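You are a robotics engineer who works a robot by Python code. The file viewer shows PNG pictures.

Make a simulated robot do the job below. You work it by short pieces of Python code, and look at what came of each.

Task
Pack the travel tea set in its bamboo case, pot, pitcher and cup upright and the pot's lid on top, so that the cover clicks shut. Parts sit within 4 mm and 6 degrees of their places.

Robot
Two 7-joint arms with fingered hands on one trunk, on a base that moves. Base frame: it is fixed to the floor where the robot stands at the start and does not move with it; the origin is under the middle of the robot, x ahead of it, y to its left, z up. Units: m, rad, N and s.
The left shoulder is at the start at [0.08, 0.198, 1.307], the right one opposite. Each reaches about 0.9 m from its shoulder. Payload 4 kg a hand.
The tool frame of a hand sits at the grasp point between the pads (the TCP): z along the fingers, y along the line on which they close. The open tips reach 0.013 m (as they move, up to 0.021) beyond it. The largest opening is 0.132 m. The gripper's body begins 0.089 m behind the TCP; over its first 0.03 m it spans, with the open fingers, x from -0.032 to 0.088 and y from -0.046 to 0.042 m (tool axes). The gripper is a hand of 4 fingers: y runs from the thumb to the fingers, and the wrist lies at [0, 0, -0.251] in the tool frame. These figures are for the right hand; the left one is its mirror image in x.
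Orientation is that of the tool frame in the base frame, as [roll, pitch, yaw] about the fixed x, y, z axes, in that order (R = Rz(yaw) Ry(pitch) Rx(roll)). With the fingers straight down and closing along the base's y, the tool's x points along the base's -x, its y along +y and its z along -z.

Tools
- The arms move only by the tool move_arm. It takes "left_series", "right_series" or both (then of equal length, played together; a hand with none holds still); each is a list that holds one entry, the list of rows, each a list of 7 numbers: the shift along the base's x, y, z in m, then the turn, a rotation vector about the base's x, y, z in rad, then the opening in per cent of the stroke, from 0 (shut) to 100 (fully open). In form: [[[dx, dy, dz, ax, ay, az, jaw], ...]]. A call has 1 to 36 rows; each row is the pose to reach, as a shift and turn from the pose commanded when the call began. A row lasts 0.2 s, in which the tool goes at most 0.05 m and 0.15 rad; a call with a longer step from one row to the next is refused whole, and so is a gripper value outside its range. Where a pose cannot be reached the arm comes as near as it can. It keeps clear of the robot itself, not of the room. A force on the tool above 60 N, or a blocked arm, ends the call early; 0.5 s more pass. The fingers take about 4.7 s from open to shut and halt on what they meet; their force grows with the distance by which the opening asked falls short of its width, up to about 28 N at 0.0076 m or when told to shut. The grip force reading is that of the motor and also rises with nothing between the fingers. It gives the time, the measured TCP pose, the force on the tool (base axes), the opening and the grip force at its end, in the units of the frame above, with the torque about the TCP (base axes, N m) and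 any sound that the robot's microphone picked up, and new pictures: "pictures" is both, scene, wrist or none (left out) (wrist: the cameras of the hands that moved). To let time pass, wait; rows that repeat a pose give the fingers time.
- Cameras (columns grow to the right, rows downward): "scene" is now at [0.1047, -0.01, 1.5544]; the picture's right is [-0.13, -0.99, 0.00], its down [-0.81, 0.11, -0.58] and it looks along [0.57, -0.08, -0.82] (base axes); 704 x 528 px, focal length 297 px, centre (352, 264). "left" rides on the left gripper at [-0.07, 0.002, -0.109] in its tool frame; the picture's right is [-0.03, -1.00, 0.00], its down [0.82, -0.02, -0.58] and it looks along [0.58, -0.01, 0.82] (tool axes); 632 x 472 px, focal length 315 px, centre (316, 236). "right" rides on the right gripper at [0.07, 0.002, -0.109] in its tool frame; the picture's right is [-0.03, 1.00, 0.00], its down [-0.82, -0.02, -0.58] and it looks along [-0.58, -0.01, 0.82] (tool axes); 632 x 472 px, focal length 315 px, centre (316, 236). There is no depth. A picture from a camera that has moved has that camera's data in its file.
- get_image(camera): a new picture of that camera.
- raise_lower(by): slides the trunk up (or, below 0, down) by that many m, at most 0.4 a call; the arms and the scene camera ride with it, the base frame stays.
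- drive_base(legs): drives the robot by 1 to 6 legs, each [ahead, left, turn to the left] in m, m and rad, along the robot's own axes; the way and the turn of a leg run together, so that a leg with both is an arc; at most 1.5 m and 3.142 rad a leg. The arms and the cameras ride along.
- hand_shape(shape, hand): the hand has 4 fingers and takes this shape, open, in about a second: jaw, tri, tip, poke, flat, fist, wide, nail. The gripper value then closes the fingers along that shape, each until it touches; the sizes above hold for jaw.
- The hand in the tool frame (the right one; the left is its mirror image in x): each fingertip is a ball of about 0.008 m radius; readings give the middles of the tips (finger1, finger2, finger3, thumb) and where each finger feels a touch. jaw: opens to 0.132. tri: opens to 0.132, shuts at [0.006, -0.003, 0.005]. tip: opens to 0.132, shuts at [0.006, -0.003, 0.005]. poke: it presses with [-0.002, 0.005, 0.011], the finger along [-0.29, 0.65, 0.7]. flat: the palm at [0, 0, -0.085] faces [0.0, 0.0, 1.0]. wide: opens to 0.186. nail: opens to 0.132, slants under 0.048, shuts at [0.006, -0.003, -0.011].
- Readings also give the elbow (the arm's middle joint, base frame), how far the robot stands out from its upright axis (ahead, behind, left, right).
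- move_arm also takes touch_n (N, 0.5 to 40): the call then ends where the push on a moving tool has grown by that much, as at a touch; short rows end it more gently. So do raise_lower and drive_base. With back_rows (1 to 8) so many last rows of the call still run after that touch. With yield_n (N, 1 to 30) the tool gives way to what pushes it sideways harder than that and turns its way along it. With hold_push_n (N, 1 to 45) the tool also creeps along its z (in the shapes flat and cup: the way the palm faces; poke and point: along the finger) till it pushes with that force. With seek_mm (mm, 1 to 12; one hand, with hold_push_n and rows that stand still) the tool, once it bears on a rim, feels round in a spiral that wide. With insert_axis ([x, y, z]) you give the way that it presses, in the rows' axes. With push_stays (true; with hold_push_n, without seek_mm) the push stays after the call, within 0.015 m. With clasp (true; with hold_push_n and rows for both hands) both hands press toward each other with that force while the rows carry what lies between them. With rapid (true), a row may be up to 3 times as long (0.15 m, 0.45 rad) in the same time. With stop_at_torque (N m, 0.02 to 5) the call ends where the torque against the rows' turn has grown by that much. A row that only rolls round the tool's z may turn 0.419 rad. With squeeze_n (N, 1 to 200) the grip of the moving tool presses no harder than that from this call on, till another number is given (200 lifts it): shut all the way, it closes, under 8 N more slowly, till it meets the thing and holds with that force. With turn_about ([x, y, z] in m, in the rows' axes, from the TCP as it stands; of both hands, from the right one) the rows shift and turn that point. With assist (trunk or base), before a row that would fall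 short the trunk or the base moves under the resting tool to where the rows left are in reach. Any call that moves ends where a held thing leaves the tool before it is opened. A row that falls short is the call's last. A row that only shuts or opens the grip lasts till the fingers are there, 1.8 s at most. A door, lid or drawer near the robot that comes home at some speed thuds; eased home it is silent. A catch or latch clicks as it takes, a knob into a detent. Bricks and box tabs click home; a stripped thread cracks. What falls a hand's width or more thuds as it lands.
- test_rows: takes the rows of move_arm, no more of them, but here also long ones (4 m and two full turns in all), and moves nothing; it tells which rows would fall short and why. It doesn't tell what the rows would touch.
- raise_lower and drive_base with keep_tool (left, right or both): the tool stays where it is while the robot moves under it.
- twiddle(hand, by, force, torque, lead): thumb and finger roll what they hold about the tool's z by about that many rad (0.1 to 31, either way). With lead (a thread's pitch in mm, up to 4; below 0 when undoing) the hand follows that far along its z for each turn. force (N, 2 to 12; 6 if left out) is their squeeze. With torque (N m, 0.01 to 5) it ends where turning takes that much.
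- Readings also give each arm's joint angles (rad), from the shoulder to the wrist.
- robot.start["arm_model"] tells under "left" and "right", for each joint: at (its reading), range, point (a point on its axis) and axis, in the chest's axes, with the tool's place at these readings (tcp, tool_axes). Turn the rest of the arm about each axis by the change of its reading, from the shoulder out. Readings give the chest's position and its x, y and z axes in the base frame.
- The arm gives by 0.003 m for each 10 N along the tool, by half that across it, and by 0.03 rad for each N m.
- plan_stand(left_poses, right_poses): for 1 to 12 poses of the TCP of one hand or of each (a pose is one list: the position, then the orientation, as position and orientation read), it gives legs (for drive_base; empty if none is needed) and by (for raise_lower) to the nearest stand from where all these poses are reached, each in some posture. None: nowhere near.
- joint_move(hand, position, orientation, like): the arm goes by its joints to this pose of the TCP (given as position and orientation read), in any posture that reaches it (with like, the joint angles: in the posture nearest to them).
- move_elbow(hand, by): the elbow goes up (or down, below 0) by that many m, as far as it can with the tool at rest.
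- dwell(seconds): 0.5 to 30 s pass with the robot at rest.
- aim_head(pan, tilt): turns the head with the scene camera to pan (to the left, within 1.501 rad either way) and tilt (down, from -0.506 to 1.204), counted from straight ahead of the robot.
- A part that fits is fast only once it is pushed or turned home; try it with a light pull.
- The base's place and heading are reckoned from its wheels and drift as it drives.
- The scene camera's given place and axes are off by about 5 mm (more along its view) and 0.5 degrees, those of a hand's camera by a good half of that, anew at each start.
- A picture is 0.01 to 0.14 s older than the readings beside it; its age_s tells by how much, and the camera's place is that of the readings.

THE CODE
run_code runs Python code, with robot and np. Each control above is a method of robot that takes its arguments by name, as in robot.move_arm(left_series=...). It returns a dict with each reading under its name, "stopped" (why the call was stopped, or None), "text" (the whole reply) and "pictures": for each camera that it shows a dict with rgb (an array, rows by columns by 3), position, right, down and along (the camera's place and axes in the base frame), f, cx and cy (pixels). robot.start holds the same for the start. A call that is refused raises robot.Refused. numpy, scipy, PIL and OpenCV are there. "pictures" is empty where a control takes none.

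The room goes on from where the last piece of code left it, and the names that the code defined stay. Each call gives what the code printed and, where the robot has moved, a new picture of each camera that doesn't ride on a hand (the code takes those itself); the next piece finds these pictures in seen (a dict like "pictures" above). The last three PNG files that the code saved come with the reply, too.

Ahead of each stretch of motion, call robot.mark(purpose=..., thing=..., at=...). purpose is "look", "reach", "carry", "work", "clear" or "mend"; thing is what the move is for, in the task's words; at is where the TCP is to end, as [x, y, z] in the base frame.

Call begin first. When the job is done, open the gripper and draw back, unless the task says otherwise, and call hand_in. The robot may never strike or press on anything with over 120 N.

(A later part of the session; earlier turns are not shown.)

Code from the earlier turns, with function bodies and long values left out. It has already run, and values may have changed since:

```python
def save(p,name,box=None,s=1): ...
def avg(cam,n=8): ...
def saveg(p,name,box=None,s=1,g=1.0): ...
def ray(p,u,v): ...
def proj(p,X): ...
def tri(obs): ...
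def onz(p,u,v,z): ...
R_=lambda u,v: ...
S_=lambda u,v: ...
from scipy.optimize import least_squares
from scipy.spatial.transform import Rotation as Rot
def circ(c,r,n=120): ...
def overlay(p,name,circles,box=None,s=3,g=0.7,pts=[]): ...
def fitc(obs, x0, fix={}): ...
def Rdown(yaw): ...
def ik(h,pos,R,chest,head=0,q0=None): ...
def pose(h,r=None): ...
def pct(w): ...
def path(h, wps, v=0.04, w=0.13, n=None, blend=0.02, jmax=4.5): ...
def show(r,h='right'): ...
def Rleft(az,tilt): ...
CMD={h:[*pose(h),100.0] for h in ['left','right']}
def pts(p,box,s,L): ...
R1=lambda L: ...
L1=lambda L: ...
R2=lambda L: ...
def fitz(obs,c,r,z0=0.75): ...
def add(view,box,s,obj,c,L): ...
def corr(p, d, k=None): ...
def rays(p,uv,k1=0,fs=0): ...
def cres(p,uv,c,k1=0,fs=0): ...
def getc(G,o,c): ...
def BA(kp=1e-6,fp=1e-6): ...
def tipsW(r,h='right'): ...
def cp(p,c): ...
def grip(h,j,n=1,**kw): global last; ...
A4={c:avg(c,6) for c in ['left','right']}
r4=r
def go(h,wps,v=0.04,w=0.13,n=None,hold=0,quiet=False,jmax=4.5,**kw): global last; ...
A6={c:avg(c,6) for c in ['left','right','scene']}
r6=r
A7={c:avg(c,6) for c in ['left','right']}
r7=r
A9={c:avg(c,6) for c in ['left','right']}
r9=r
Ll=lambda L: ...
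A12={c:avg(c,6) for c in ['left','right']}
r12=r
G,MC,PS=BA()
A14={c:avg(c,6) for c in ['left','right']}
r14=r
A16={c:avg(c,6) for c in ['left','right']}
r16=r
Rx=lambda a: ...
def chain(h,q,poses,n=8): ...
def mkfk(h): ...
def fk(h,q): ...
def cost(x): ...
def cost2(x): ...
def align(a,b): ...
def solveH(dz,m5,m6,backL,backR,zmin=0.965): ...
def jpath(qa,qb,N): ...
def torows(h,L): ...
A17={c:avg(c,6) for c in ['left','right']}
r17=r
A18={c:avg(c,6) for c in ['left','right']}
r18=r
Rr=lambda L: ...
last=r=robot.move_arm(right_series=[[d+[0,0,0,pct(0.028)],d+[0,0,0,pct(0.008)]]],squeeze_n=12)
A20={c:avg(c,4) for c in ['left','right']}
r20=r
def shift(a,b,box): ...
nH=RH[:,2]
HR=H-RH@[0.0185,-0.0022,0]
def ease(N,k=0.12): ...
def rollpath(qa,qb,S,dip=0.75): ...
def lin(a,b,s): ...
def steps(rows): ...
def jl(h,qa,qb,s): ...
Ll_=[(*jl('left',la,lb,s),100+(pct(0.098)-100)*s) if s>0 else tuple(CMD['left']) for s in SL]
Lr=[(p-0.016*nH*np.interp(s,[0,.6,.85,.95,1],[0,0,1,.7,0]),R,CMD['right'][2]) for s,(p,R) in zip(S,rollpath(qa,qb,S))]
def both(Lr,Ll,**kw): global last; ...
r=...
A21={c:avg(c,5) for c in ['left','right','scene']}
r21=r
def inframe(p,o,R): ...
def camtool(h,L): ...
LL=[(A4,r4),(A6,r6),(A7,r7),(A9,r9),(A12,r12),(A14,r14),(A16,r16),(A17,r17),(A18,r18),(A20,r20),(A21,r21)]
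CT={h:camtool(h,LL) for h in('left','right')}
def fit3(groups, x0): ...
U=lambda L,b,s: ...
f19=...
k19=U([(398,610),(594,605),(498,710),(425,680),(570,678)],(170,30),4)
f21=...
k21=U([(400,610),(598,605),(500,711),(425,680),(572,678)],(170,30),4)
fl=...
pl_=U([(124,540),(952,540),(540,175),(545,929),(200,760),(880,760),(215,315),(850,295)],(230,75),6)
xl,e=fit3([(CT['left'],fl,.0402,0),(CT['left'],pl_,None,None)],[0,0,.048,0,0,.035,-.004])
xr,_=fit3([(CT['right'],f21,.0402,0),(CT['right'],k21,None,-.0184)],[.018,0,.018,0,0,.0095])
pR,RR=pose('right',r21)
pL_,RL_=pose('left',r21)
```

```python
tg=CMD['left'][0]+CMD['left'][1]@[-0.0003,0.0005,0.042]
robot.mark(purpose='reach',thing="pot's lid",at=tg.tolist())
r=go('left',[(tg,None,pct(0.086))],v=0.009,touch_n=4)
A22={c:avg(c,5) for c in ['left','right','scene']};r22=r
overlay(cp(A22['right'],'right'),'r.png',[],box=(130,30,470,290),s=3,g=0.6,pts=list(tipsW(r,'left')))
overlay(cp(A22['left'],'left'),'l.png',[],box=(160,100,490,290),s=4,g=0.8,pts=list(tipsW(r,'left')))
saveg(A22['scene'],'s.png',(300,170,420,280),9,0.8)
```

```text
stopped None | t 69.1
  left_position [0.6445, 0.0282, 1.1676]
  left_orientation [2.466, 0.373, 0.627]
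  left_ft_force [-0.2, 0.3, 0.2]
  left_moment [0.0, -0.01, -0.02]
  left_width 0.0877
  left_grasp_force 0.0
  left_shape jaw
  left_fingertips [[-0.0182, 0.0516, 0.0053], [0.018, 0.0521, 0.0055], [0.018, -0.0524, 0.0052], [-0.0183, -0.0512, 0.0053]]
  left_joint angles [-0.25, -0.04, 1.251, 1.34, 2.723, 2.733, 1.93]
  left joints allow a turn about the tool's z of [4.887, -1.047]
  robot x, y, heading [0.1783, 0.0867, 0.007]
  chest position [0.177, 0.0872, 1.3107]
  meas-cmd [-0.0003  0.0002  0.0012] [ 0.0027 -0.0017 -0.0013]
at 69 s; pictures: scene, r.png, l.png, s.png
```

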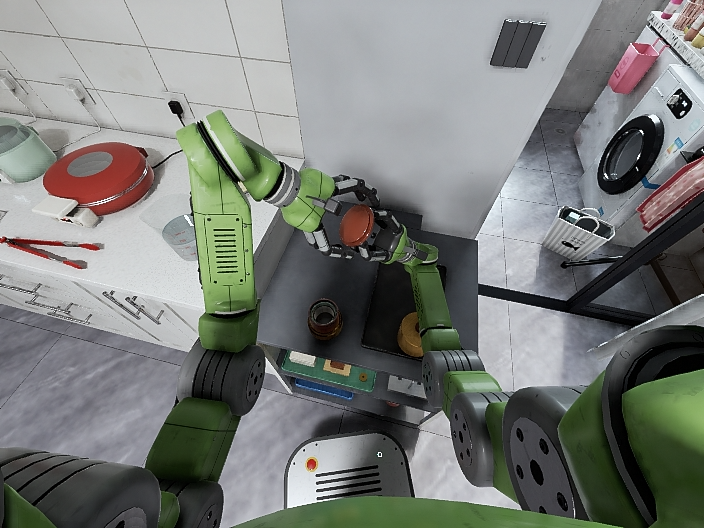

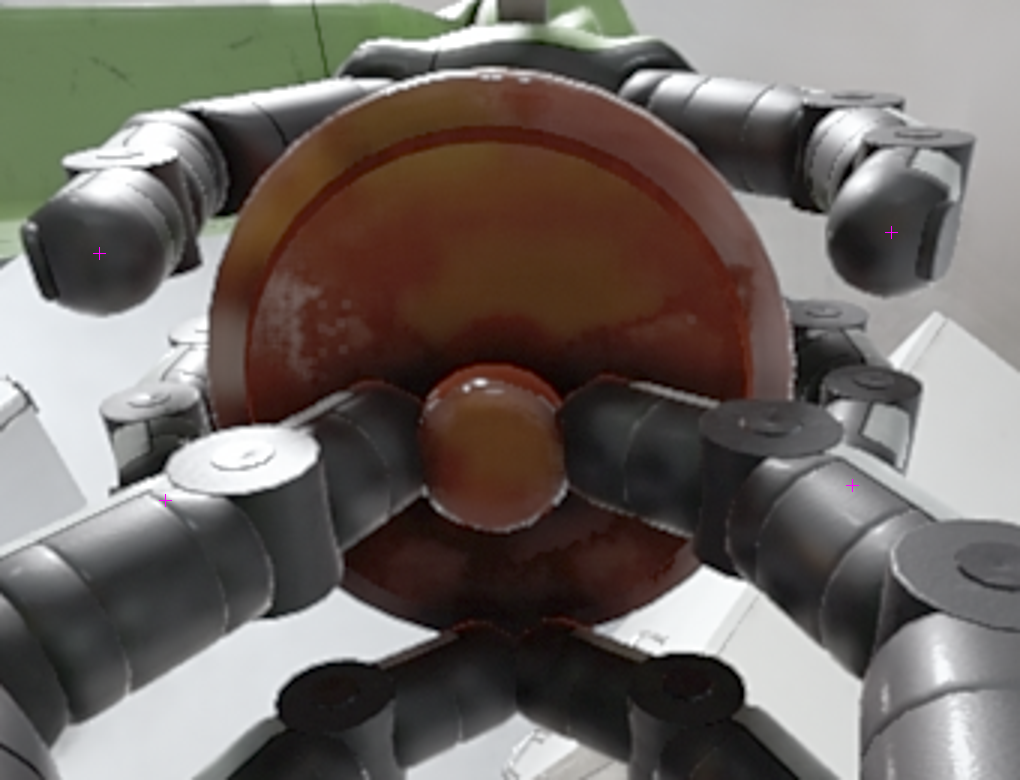

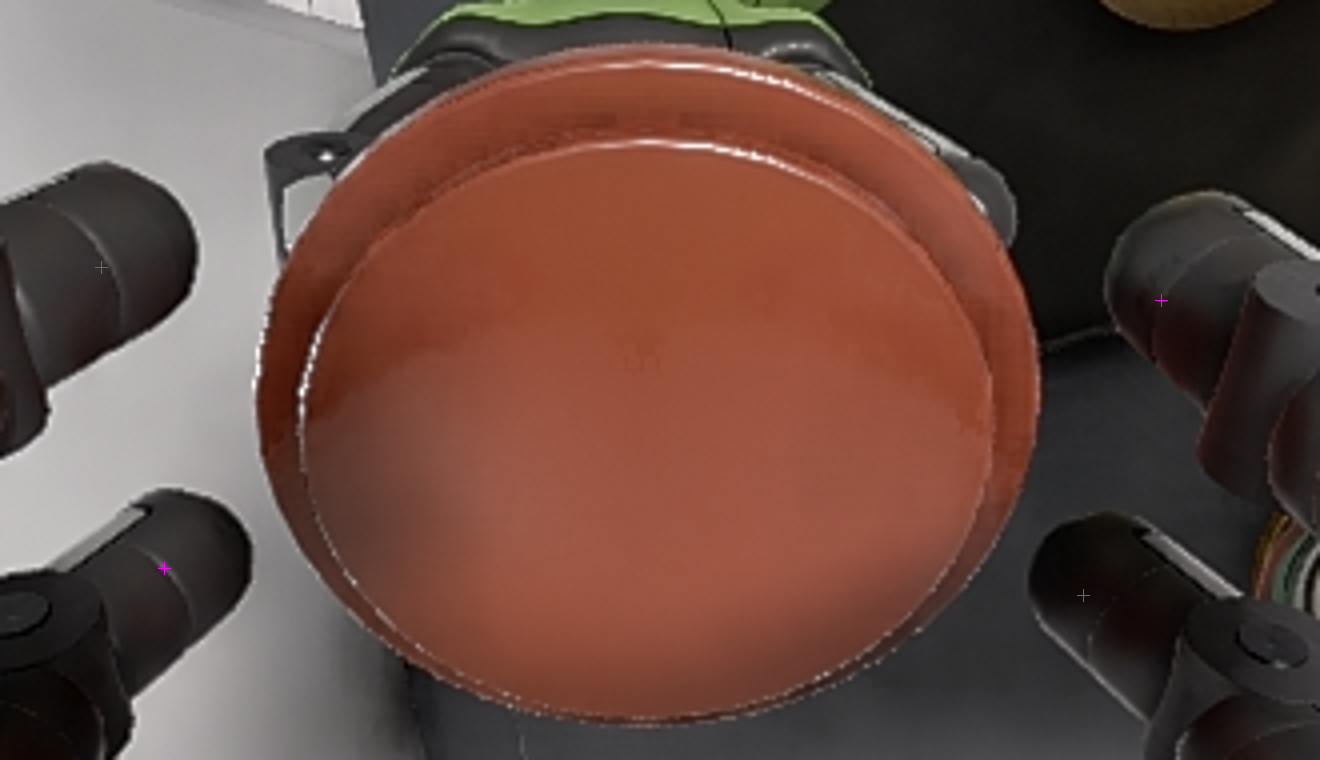

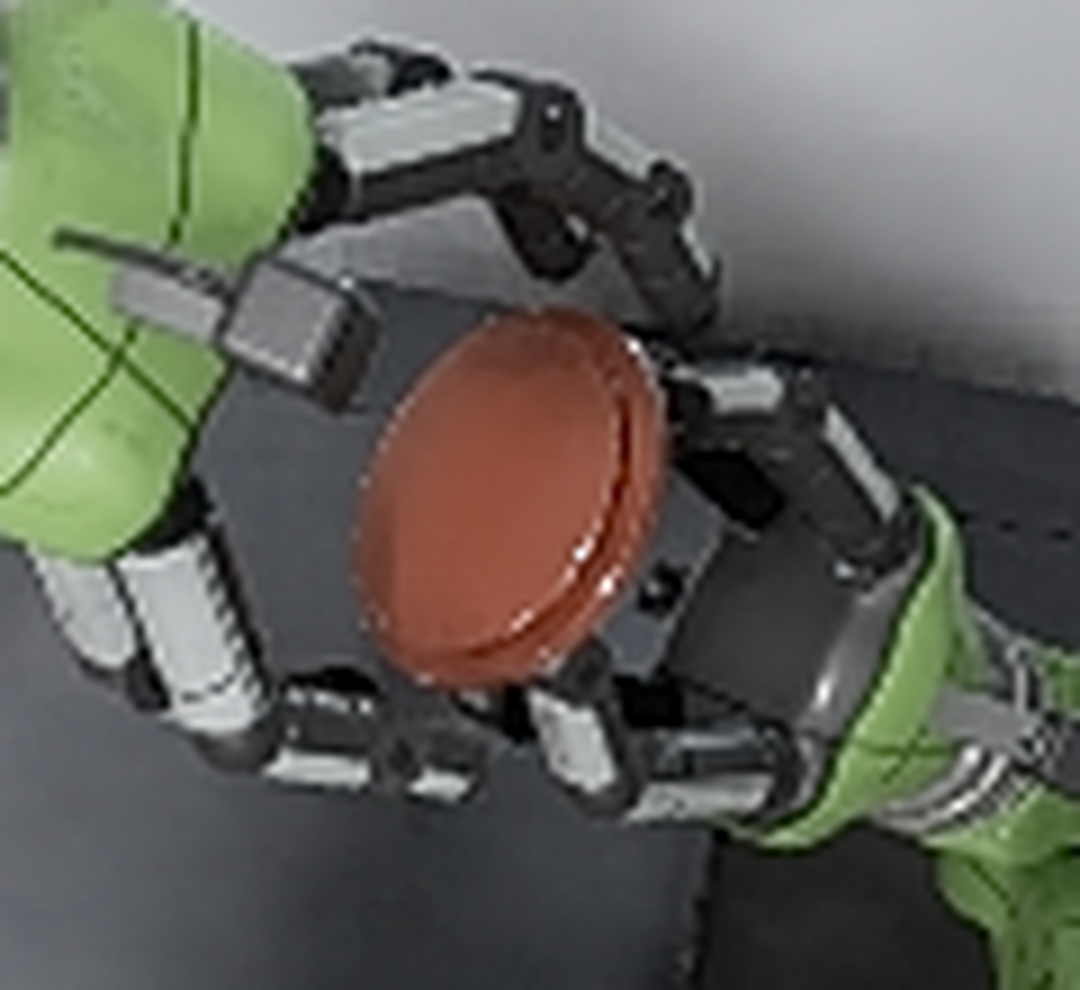

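```python
fl=U([(251,385),(1043,385),(650,58),(650,728),(400,655),(920,630),(280,275),(1005,250),(520,712),(790,707)],(160,100),4)
pl_=U([(298,410),(994,410),(650,140),(650,719),(380,610),(860,665)],(160,100),4)
xl,e=fit3([(CT['left'],fl,.0402,0),(CT['left'],pl_,None,None)],[0,0,.004,0,0,.035,-.004]);print('left tool',xl,e)
pR,RR=pose('right',r22);pL_,RL_=pose('left',r22)
print('right est in left tool',RL_.T@(pR+RR@xr[:3]-pL_))
assert -0.001<xl[2]<0.005
r=grip('left',pct(0.061),squeeze_n=9);show(r)
```

```text
left tool [-0.0015 -0.      0.0023  0.01   -0.0438  0.0347 -0.004 ] 0.5399728485013547
right est in left tool [ 0.0015 -0.0001  0.0085]
stopped None | t 70.3
  left_position [0.6444, 0.0284, 1.1679]
  left_orientation [2.467, 0.375, 0.632]
  left_ft_force [0.9, -0.2, 1.5]
  left_mean force [0.59, -0.01, 0.74]
  left_moment [0.02, -0.02, 0.03]
  left_width 0.0687
  left_grasp_force 8.7
  left_shape jaw
  left_fingertips [[-0.0178, 0.0406, 0.0054], [0.0183, 0.0418, 0.0043], [0.0181, -0.0438, 0.0054], [-0.018, -0.0427, 0.0057]]
  left_touch [[-0.0154, 0.0347, 0.0048], [0.017, 0.0362, 0.0056], [0.0168, -0.0391, 0.0078], [-0.017, -0.0363, 0.0073]]
  left_joint angles [-0.25, -0.04, 1.251, 1.342, 2.723, 2.733, 1.93]
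  left joints allow a turn about the tool's z of [4.887, -1.047]
  robot x, y, heading [0.1783, 0.0867, 0.007]
  chest position [0.177, 0.0873, 1.3107]
stopped None | t 70.3
  right_position [0.6635, 0.0192, 1.1393]
  right_orientation [0.681, -0.376, -2.518]
  right_ft_force [-1.9, -0.2, -3.8]
  right_mean force [-0.63, 0.0, -1.7]
  right_moment [-0.02, -0.11, -0.02]
  right_width 0.0151
  right_grasp_force 12.2
  right_shape tri
  right_fingertips [[0.0187, 0.0127, 0.0042], [-0.0183, 0.0048, 0.0028], [-0.0179, -0.0065, 0.0018], [0.0176, -0.0171, 0.0053]]
  right_touch [[0.0188, 0.0086, 0.0057], None, None, [0.0186, -0.0121, 0.0051]]
  right_joint angles [0.098, 0.215, 0.216, 1.094, -1.569, 2.269, 1.492]
  robot x, y, heading [0.1783, 0.0867, 0.007]
  chest position [0.177, 0.0873, 1.3107]
at 70 s; pictures: scene
```

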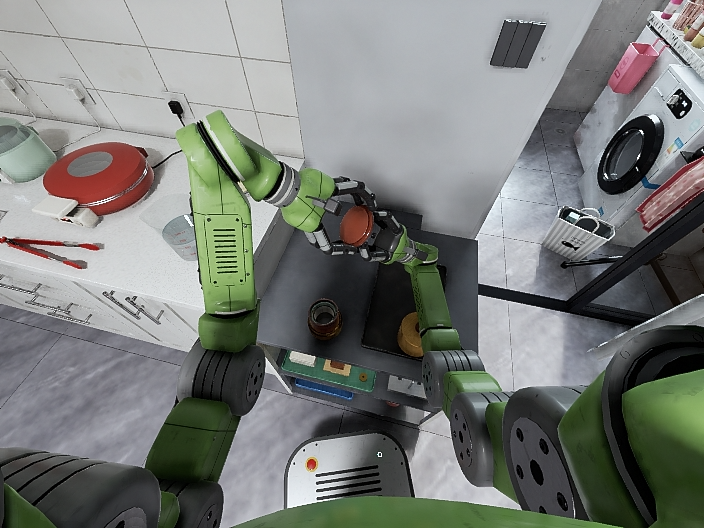

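```python
A23={c:avg(c,5) for c in ['left','right','scene']};r23=r
g=robot.get_image(camera='left');print([k for k in g if k!='text'][:40]);print(g.get('left_touch'))
overlay(cp(A23['right'],'right'),'r.png',[],box=(130,30,470,290),s=3,g=0.6,pts=list(tipsW(r,'left')))
overlay(cp(A23['left'],'left'),'l.png',[],box=(160,100,490,290),s=4,g=0.8,pts=list(tipsW(r,'left')))
saveg(A23['scene'],'s.png',(300,170,420,280),9,0.8)
```

```text
['stopped', 'taken', 'pictures']
None
at 70 s; pictures: r.png, l.png, s.png
```

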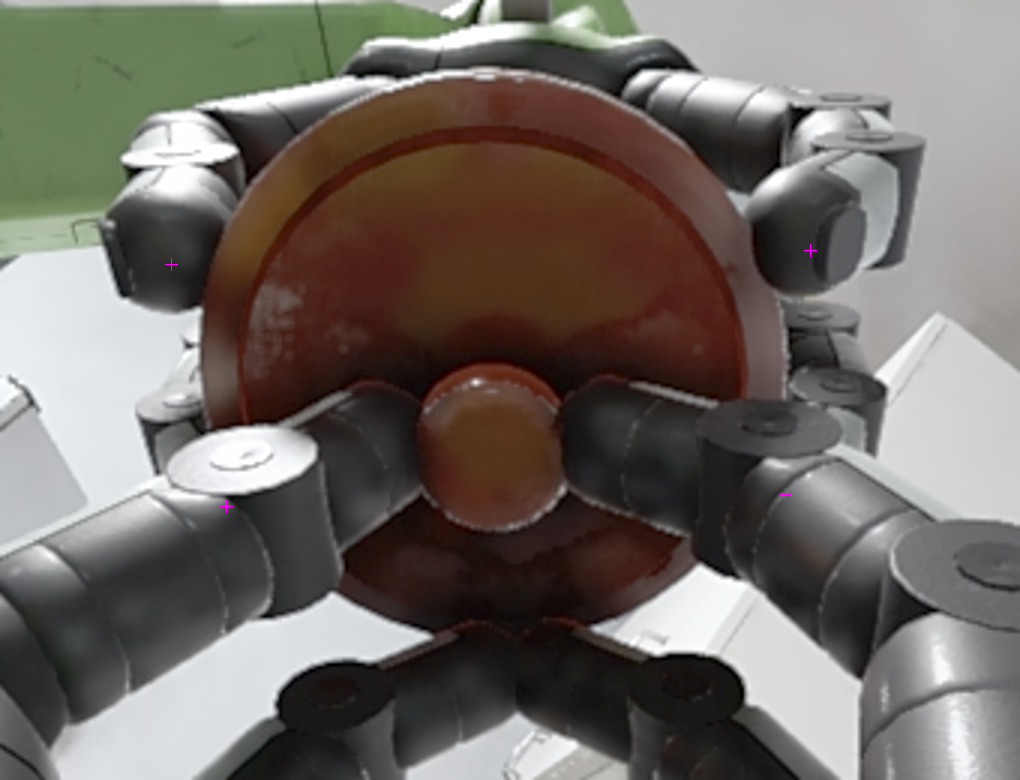

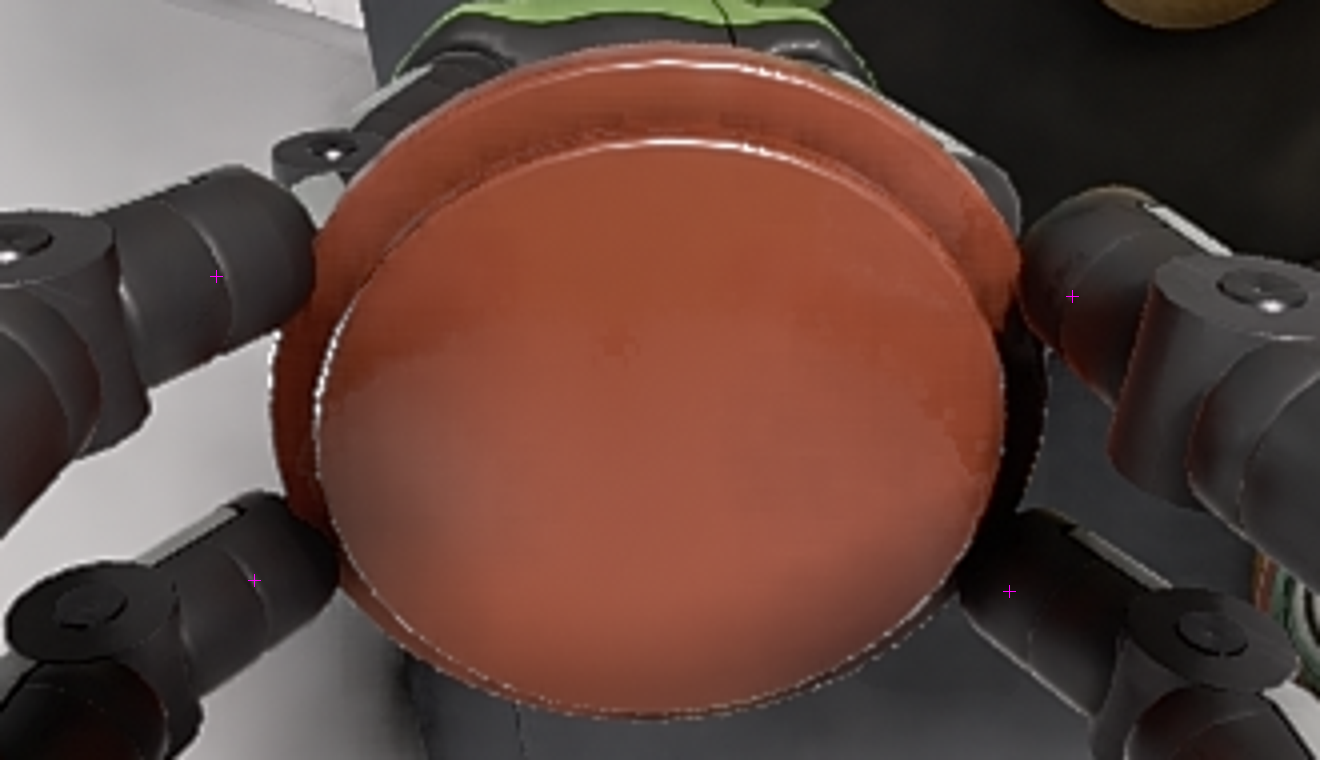

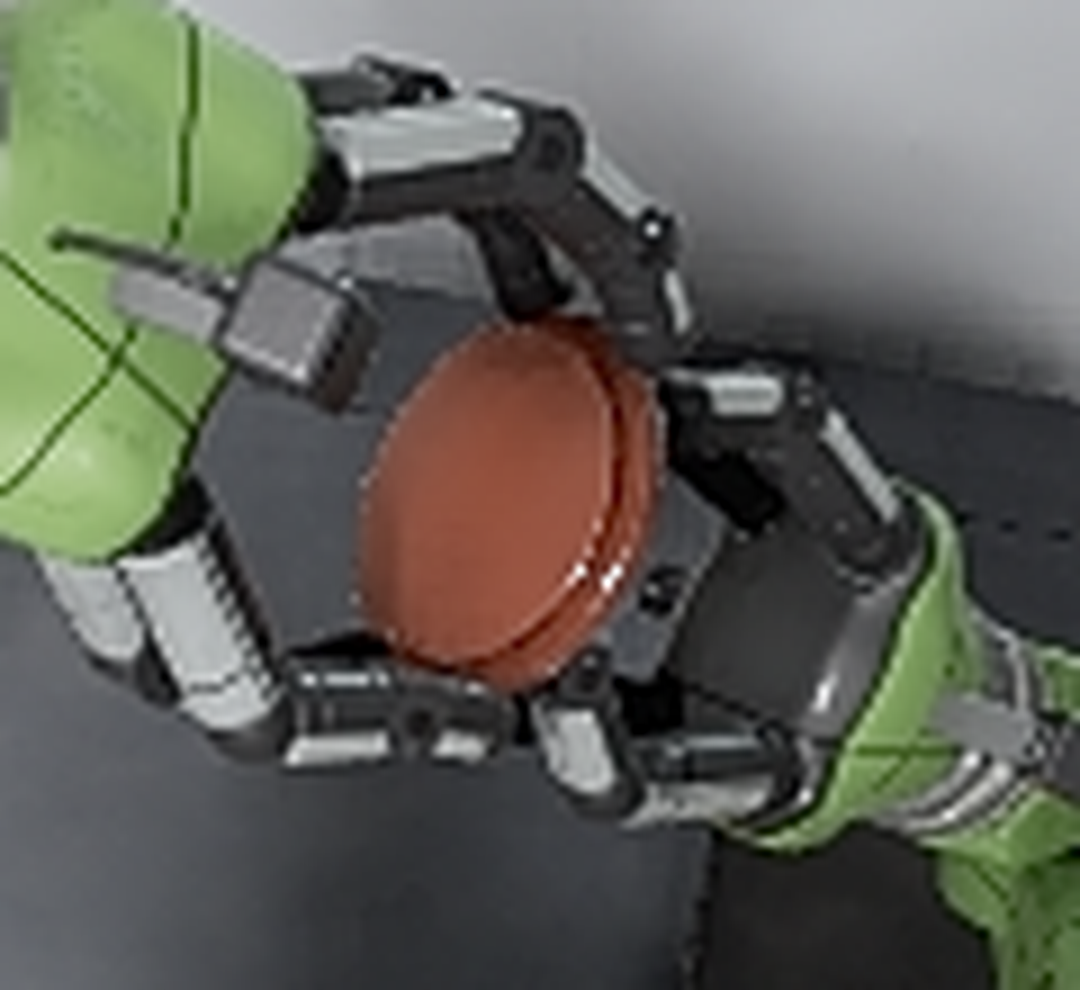

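```python
p0=CMD['left'][0].copy();R0=CMD['left'][1];tg=p0+R0@[0,-0.0005,0.0024]
robot.mark(purpose='mend',thing="pot's lid",at=tg.tolist())
r=both(None,[(p0,R0,pct(0.077)),(tg,R0,pct(0.077)),(tg,R0,pct(0.061))],squeeze_n=9);show(r)
A24={c:avg(c,5) for c in ['left','right']};r24=r
overlay(cp(A24['right'],'right'),'r.png',[],box=(130,30,470,290),s=3,g=0.6,pts=list(tipsW(r,'left')))
overlay(cp(A24['left'],'left'),'l.png',[],box=(160,100,490,290),s=4,g=0.8,pts=list(tipsW(r,'left')))
```

```text
stopped None | t 72.4
  left_position [0.6425, 0.0253, 1.1651]
  left_orientation [2.467, 0.375, 0.63]
  left_ft_force [0.5, -1.7, 0.5]
  left_moment [-0.04, -0.02, 0.02]
  left_width 0.0668
  left_grasp_force 8.1
  left_shape jaw
  left_fingertips [[-0.0179, 0.041, 0.0039], [0.0184, 0.0444, 0.005], [0.0181, -0.0435, 0.0048], [-0.0182, -0.0414, 0.0051]]
  left_touch [[-0.0147, 0.036, 0.0046], [0.0171, 0.0381, 0.0056], [0.0173, -0.038, 0.0045], [-0.0157, -0.0356, 0.005]]
  left_joint angles [-0.253, -0.063, 1.283, 1.314, 2.751, 2.693, 1.955]
  left joints allow a turn about the tool's z of [4.887, -1.047]
  robot x, y, heading [0.1783, 0.0867, 0.007]
  chest position [0.1783, 0.0886, 1.3098]
  meas-cmd [-0.0023 -0.0013  0.0007] [0.0022 0.0005 0.0013]
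stopped None | t 72.4
  right_position [0.6644, 0.019, 1.1416]
  right_orientation [0.679, -0.376, -2.518]
  right_ft_force [-1.1, 0.6, -1.3]
  right_moment [-0.01, -0.06, -0.02]
  right_width 0.0158
  right_grasp_force 12.1
  right_shape tri
  right_fingertips [[0.0187, 0.0127, 0.0042], [-0.0183, 0.0048, 0.0028], [-0.0179, -0.0065, 0.0018], [0.0186, -0.0176, 0.004]]
  right_touch [[0.0202, 0.0078, 0.0053], None, None, [0.0184, -0.0115, 0.0046]]
  right_joint angles [0.096, 0.218, 0.209, 1.107, -1.56, 2.258, 1.503]
  robot x, y, heading [0.1783, 0.0867, 0.007]
  chest position [0.1783, 0.0886, 1.3098]
at 72 s; pictures: scene, r.png, l.png
```

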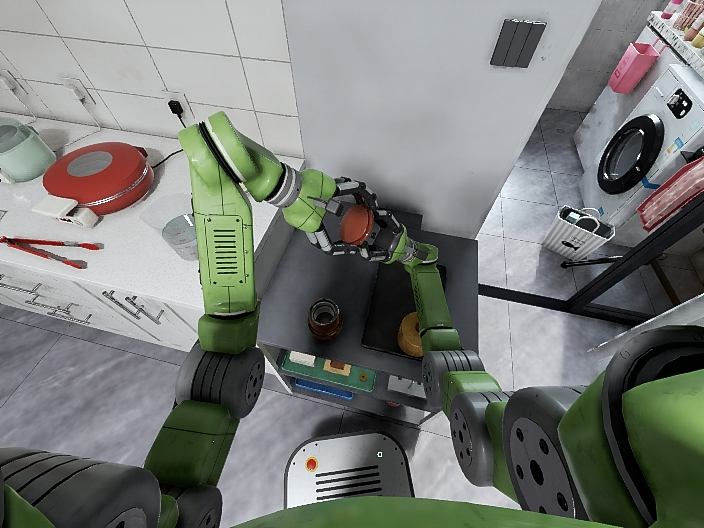

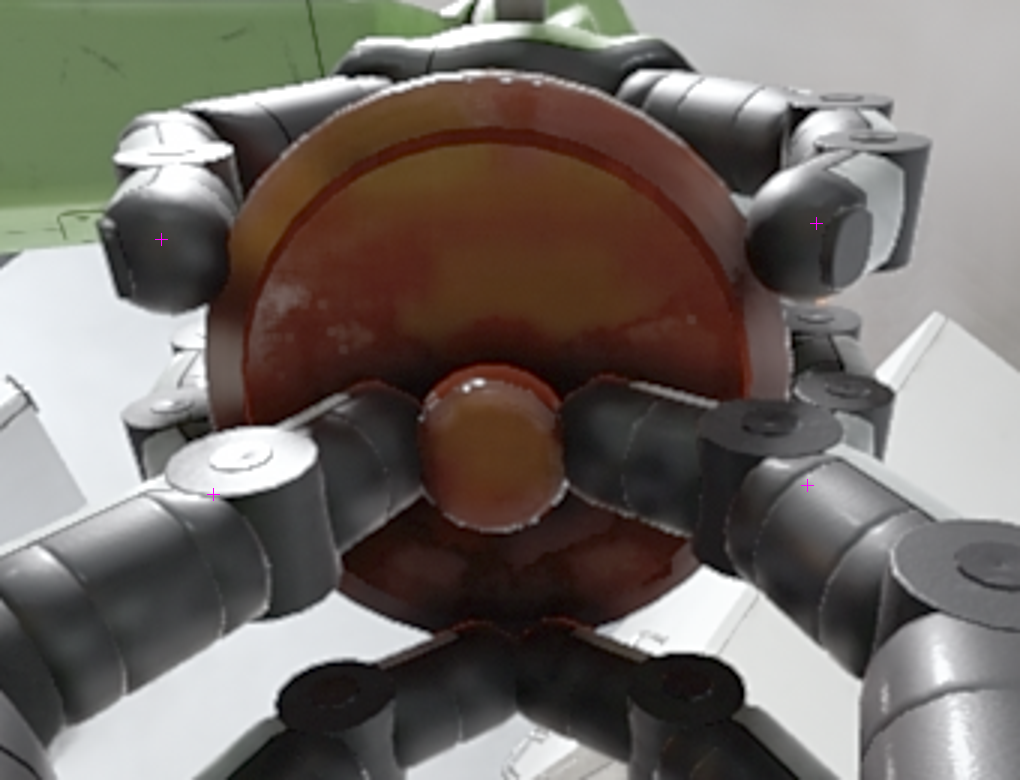

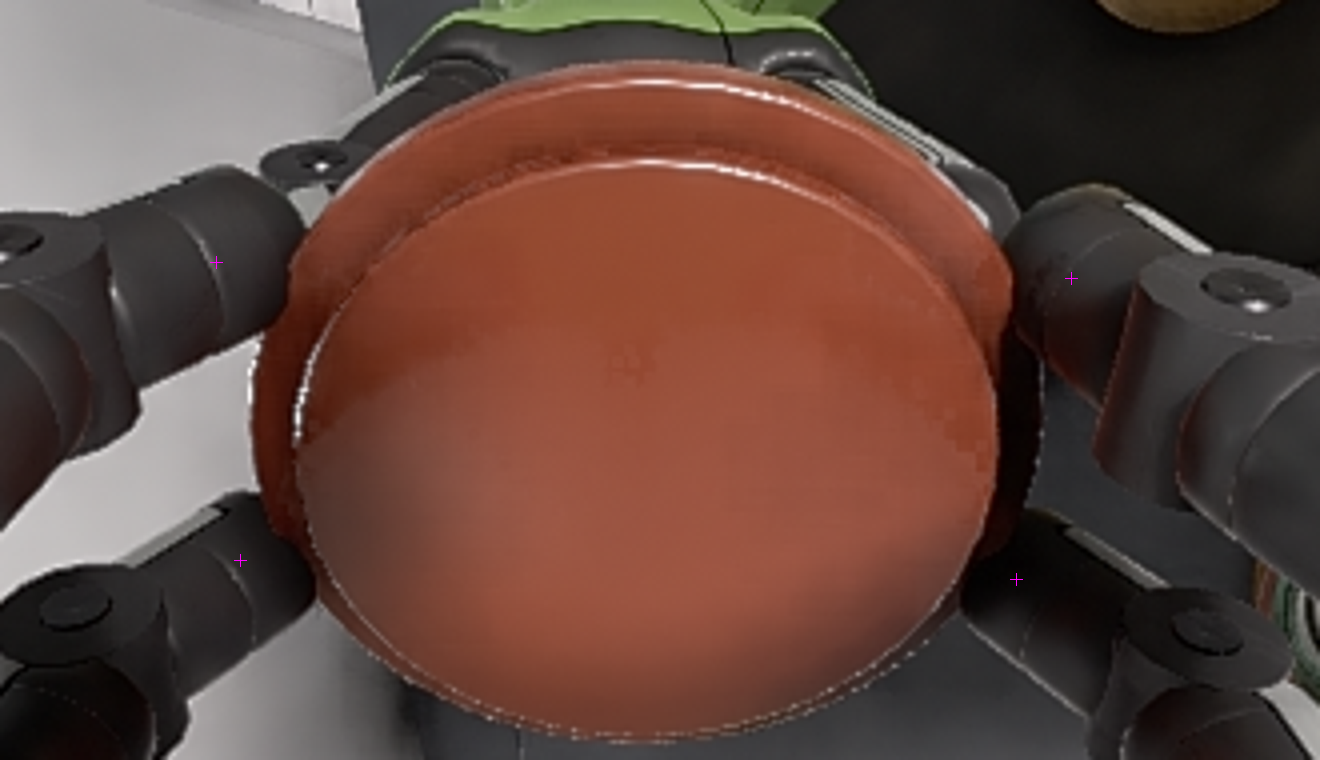

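```python
robot.mark(purpose='clear',thing="pot's lid",at=CMD['right'][0].tolist())
r=grip('right',pct(0.029));show(r,'left')
A25={c:avg(c,4) for c in ['left','right']};r25=r
overlay(cp(A25['right'],'right'),'r.png',[],box=(130,30,470,290),s=3,g=0.6)
overlay(cp(A25['left'],'left'),'l.png',[],box=(160,100,490,290),s=4,g=0.8)
ch=np.array(last['chest position'])
YV=np.radians(10);COV=np.array([0.5643,-0.1402])
qa,e1=ik('right',CMD['right'][0],CMD['right'][1],ch,q0=last['right_joint angles'])
qb,e2=ik('right',(*COV,0.89),Rdown(YV),ch,q0=[0.1,-0.6,1.4,1.2,2.2,2.5,0.4]);print(qa,qb,e1,e2)
pl0=CMD['left'][0].copy();Rl0=CMD['left'][1];jl0=CMD['left'][2];pl1=pl0-0.036*Rl0[:,2]
RLD=Rleft(np.radians(175),0);PC=np.array([0.6415,0.109])
la,e1=ik('left',pl1,Rl0,ch,q0=last['left_joint angles']);lb,e2=ik('left',(*PC,0.90),RLD,ch,q0=[-0.43,-0.17,1.02,1.01,2.25,2.37,1.0]);print(la,lb,e1,e2)
S=ease(32);jr=CMD['right'][2]
Lr=[tuple(CMD['right'])]*4+[(p-0.012*nH*np.interp(s,[0,.05,.15,.4,1],[0,.7,1,0,0]),R,jr+(pct(0.118)-jr)*np.interp(s,[.15,.9],[0,1])) for s,(p,R) in zip(S,rollpath(qa,qb,S))]
Ll_=[(pl0+(pl1-pl0)*s,Rl0,jl0) for s in [.12,.4,.72,.93,1,1,1]]
for s in ease(27,0.25):
    p,R=jl('left',la,lb,min(1,s/0.93));Ll_.append((p-[0,0,0.033*np.interp(s,[.88,1],[0,1])],R,jl0))
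Ll_+=[Ll_[-1]]*2
lidpts=np.array([[r_*np.cos(t),r_*np.sin(t),z] for r_,z in ((0.0095,.026),(.035,.011),(.041,.007),(.055,.015)) for t in np.linspace(0,6.28,24)])
for a,b in list(zip(Lr,Ll_))[3:18]:
    D=(b[0]+lidpts@b[1].T-a[0])@a[1];y=a[2]/100*.066+.008
    print(round(min(np.linalg.norm(D-[sx*.018,sy*yy,z],axis=1).min() for sx in(1,-1) for sy in(1,-1) for yy,z in((y,.005),(y+.025,-.012),(.065,-.045)))-.011,3),end=' ')
rr,ll=torows('right',Lr),torows('left',Ll_);print(len(rr),len(ll),steps(rr),steps(ll))
print([np.round(x[0],3) for x in Lr[4::3]]);print([np.round(x[0],3) for x in Ll_[4::3]])
print(robot.test_rows(right_series=[rr],left_series=[ll])['text'])
```

```text
stopped None | t 73.8
  right_position [0.6645, 0.0188, 1.1419]
  right_orientation [0.679, -0.376, -2.518]
  right_ft_force [-0.4, 0.7, -1.2]
  right_mean force [-0.15, 0.16, -0.7]
  right_moment [0.0, -0.02, -0.01]
  right_width 0.0295
  right_grasp_force 0.1
  right_shape tri
  right_fingertips [[0.0185, 0.0216, 0.0055], [-0.0184, 0.0225, 0.0048], [-0.017, -0.022, 0.0047], [0.0181, -0.0233, 0.0058]]
  right_joint angles [0.096, 0.218, 0.209, 1.107, -1.56, 2.258, 1.504]
  right joints allow a turn about the tool's z of [2.094, -4.538]
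  robot x, y, heading [0.1783, 0.0867, 0.007]
  chest position [0.1783, 0.0886, 1.3098]
stopped None | t 73.8
  left_position [0.6424, 0.0255, 1.1647]
  left_orientation [2.468, 0.373, 0.629]
  left_ft_force [-0.5, -0.6, -0.8]
  left_mean force [0.03, -0.31, 0.11]
  left_moment [-0.02, -0.01, 0.0]
  left_width 0.0668
  left_grasp_force 8.4
  left_shape jaw
  left_fingertips [[-0.0179, 0.041, 0.0039], [0.0179, 0.0431, 0.0047], [0.0181, -0.0435, 0.0048], [-0.0182, -0.0414, 0.0051]]
  left_touch [[-0.0146, 0.0366, 0.0056], [0.0167, 0.0383, 0.0053], [0.0173, -0.0378, 0.0049], [-0.0158, -0.0352, 0.0045]]
  left_joint angles [-0.253, -0.063, 1.285, 1.314, 2.749, 2.695, 1.953]
  robot x, y, heading [0.1783, 0.0867, 0.007]
  chest position [0.1783, 0.0886, 1.3098]
[ 0.0924  0.2199  0.2058  1.1028 -1.5603  2.2624  1.5027] [ 0.1017 -0.7744  1.3879  1.297   2.1847  2.4639  0.3376] 8.838015944173946e-08 1.4648000725433521e-06
[-0.1863 -0.0987  1.4339  1.2183  2.691   2.8149  1.8347] [-0.4325 -0.2015  1.1586  0.9707  2.1582  2.4989  0.9324] 3.93600526966502e-06 2.0150532816863104e-06
0.017 0.019 0.018 0.02 0.023 0.027 0.032 0.042 0.056 0.085 0.122 0.162 0.201 0.238 0.273 36 36 (np.float64(0.0355542776041889), np.float64(0.1779991570960171), np.float64(0.14927378226392096)) (np.float64(0.019788200342066967), np.float64(0.07159590982548157), np.float64(0.07144625293578083))
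[array([0.664, 0.017, 1.144]), array([ 0.666, -0.022,  1.173]), array([ 0.662, -0.098,  1.219]), array([ 0.648, -0.193,  1.244]), array([ 0.623, -0.29 ,  1.227]), array([ 0.598, -0.363,  1.168]), array([ 0.58 , -0.394,  1.083]), array([ 0.572, -0.376,  0.994]), array([ 0.57 , -0.312,  0.922]), array([ 0.569, -0.215,  0.887]), array([ 0.565, -0.145,  0.889])]
[array([0.64 , 0.051, 1.191]), array([0.64 , 0.051, 1.189]), array([0.646, 0.051, 1.172]), array([0.655, 0.053, 1.133]), array([0.662, 0.057, 1.084]), array([0.663, 0.065, 1.035]), array([0.66 , 0.076, 0.988]), array([0.652, 0.09 , 0.943]), array([0.643, 0.106, 0.897]), array([0.642, 0.109, 0.871]), array([0.642, 0.109, 0.867])]
every row is in reach
left fingertips at the last pose, as now bent (base frame): [[0.619, 0.07, 0.863], [0.654, 0.064, 0.863], [0.662, 0.15, 0.863], [0.625, 0.151, 0.863]]
right fingertips at the last pose, as now bent (base frame): [[0.542, -0.122, 0.884], [0.578, -0.115, 0.884], [0.586, -0.159, 0.884], [0.549, -0.166, 0.884]]
at 74 s; pictures: scene, r.png, l.png
```

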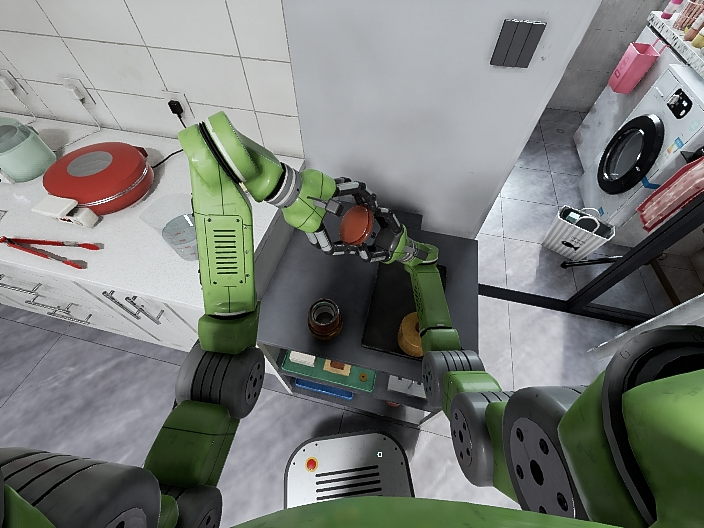

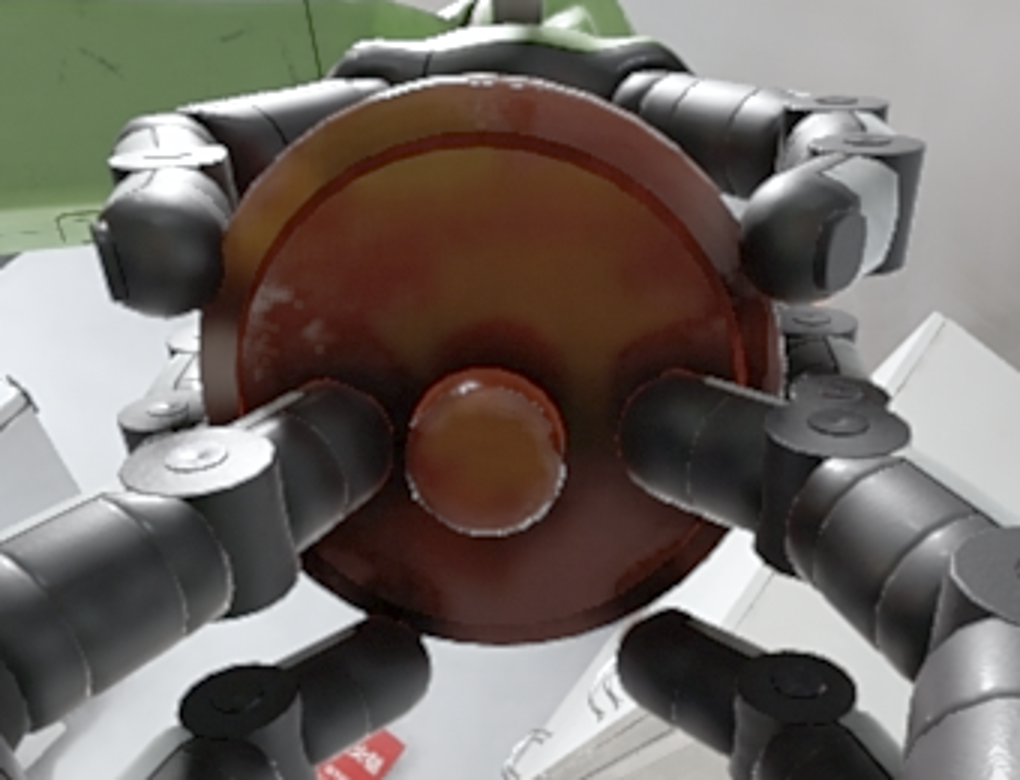

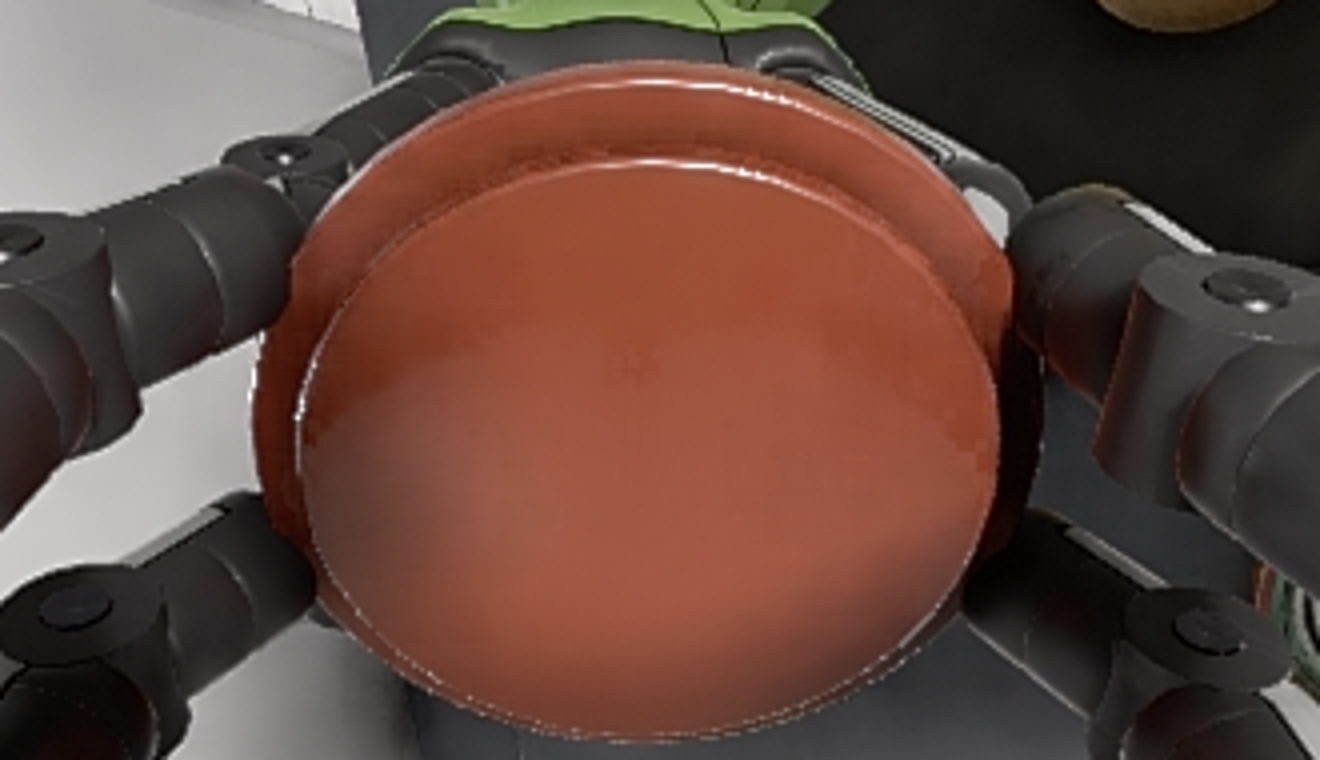

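```python
Lr=[(p+[0,0,np.interp(i,[24,31,33,35],[0,.022,.018,.008])],R,j) for i,(p,R,j) in enumerate(Lr)]
print('lowest tip',[round(min((p+R@[0,sy*(j/100*.066+.008),0.015])[2] for sy in(1,-1)),3) for p,R,j in Lr[-9:]])
rr,ll=torows('right',Lr),torows('left',Ll_);t=robot.test_rows(right_series=[rr],left_series=[ll])['text'];print(t);assert t.startswith('every')
robot.mark(purpose='carry',thing="pot's lid",at=[0.6415,0.109,0.836])
r=both(Lr,Ll_)
A26={c:avg(c,6) for c in ['left','right','scene']};r26=r
overlay(cp(A26['right'],'right'),'r.png',[getc(G,'cov',k) for k in 'obk'],s=2,g=0.7)
overlay(cp(A26['left'],'left'),'l.png',[np.array([.6415,.109,.829,.0405])],box=(180,40,470,300),s=4,g=0.6)
saveg(A26['scene'],'s.png',(275,265,375,355),9,0.7)
```

```text
lowest tip [np.float64(0.896), np.float64(0.882), np.float64(0.873), np.float64(0.871), np.float64(0.875), np.float64(0.88), np.float64(0.885), np.float64(0.886), np.float64(0.883)]
every row is in reach
left fingertips at the last pose, as now bent (base frame): [[0.619, 0.07, 0.863], [0.654, 0.064, 0.863], [0.662, 0.15, 0.863], [0.625, 0.151, 0.863]]
right fingertips at the last pose, as now bent (base frame): [[0.542, -0.122, 0.892], [0.578, -0.115, 0.892], [0.586, -0.159, 0.892], [0.549, -0.166, 0.892]]
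stopped None | t 81.4
  right_position [0.5638, -0.1394, 0.8971]
  right_orientation [-3.141, 0.002, -2.968]
  right_ft_force [0.3, 0.2, -1.4]
  right_moment [0.0, 0.01, -0.01]
  right_width 0.1174
  right_grasp_force 0.1
  right_shape tri
  right_fingertips [[0.018, 0.0669, 0.0053], [-0.0182, 0.0668, 0.0061], [-0.0182, -0.0671, 0.0038], [0.019, -0.0678, 0.0047]]
  right_joint angles [0.103, -0.553, 1.04, 1.58, 1.834, 2.875, -0.012]
  right joints allow a turn about the tool's z of [2.967, -3.316]
  robot x, y, heading [0.1783, 0.0867, 0.007]
  chest position [0.1757, 0.0877, 1.3109]
  meas-cmd [-0.0005  0.0008 -0.0009] [-0.0002 -0.0021 -0.0009]
stopped None | t 81.4
  left_position [0.6393, 0.1094, 0.8692]
  left_orientation [-3.135, 0.002, -0.086]
  left_ft_force [-0.3, -0.3, -0.9]
  left_moment [0.01, -0.02, 0.03]
  left_width 0.0668
  left_grasp_force 8.9
  left_shape jaw
  left_fingertips [[-0.0179, 0.041, 0.0039], [0.0182, 0.0446, 0.005], [0.0181, -0.0435, 0.0048], [-0.018, -0.0406, 0.0045]]
  left_touch [[-0.0145, 0.0356, 0.0048], [0.0166, 0.0378, 0.0051], [0.017, -0.0386, 0.005], [-0.0155, -0.0359, 0.0047]]
  left_joint angles [-0.438, -0.237, 1.19, 0.869, 2.292, 2.302, 1.077]
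  left joints allow a turn about the tool's z of [4.189, -2.269]
  robot x, y, heading [0.1783, 0.0867, 0.007]
  chest position [0.1757, 0.0877, 1.3109]
  meas-cmd [-0.0022  0.0004  0.0022] [0.0067 0.0014 0.0013]
at 81 s; pictures: scene, r.png, l.png, s.png
```

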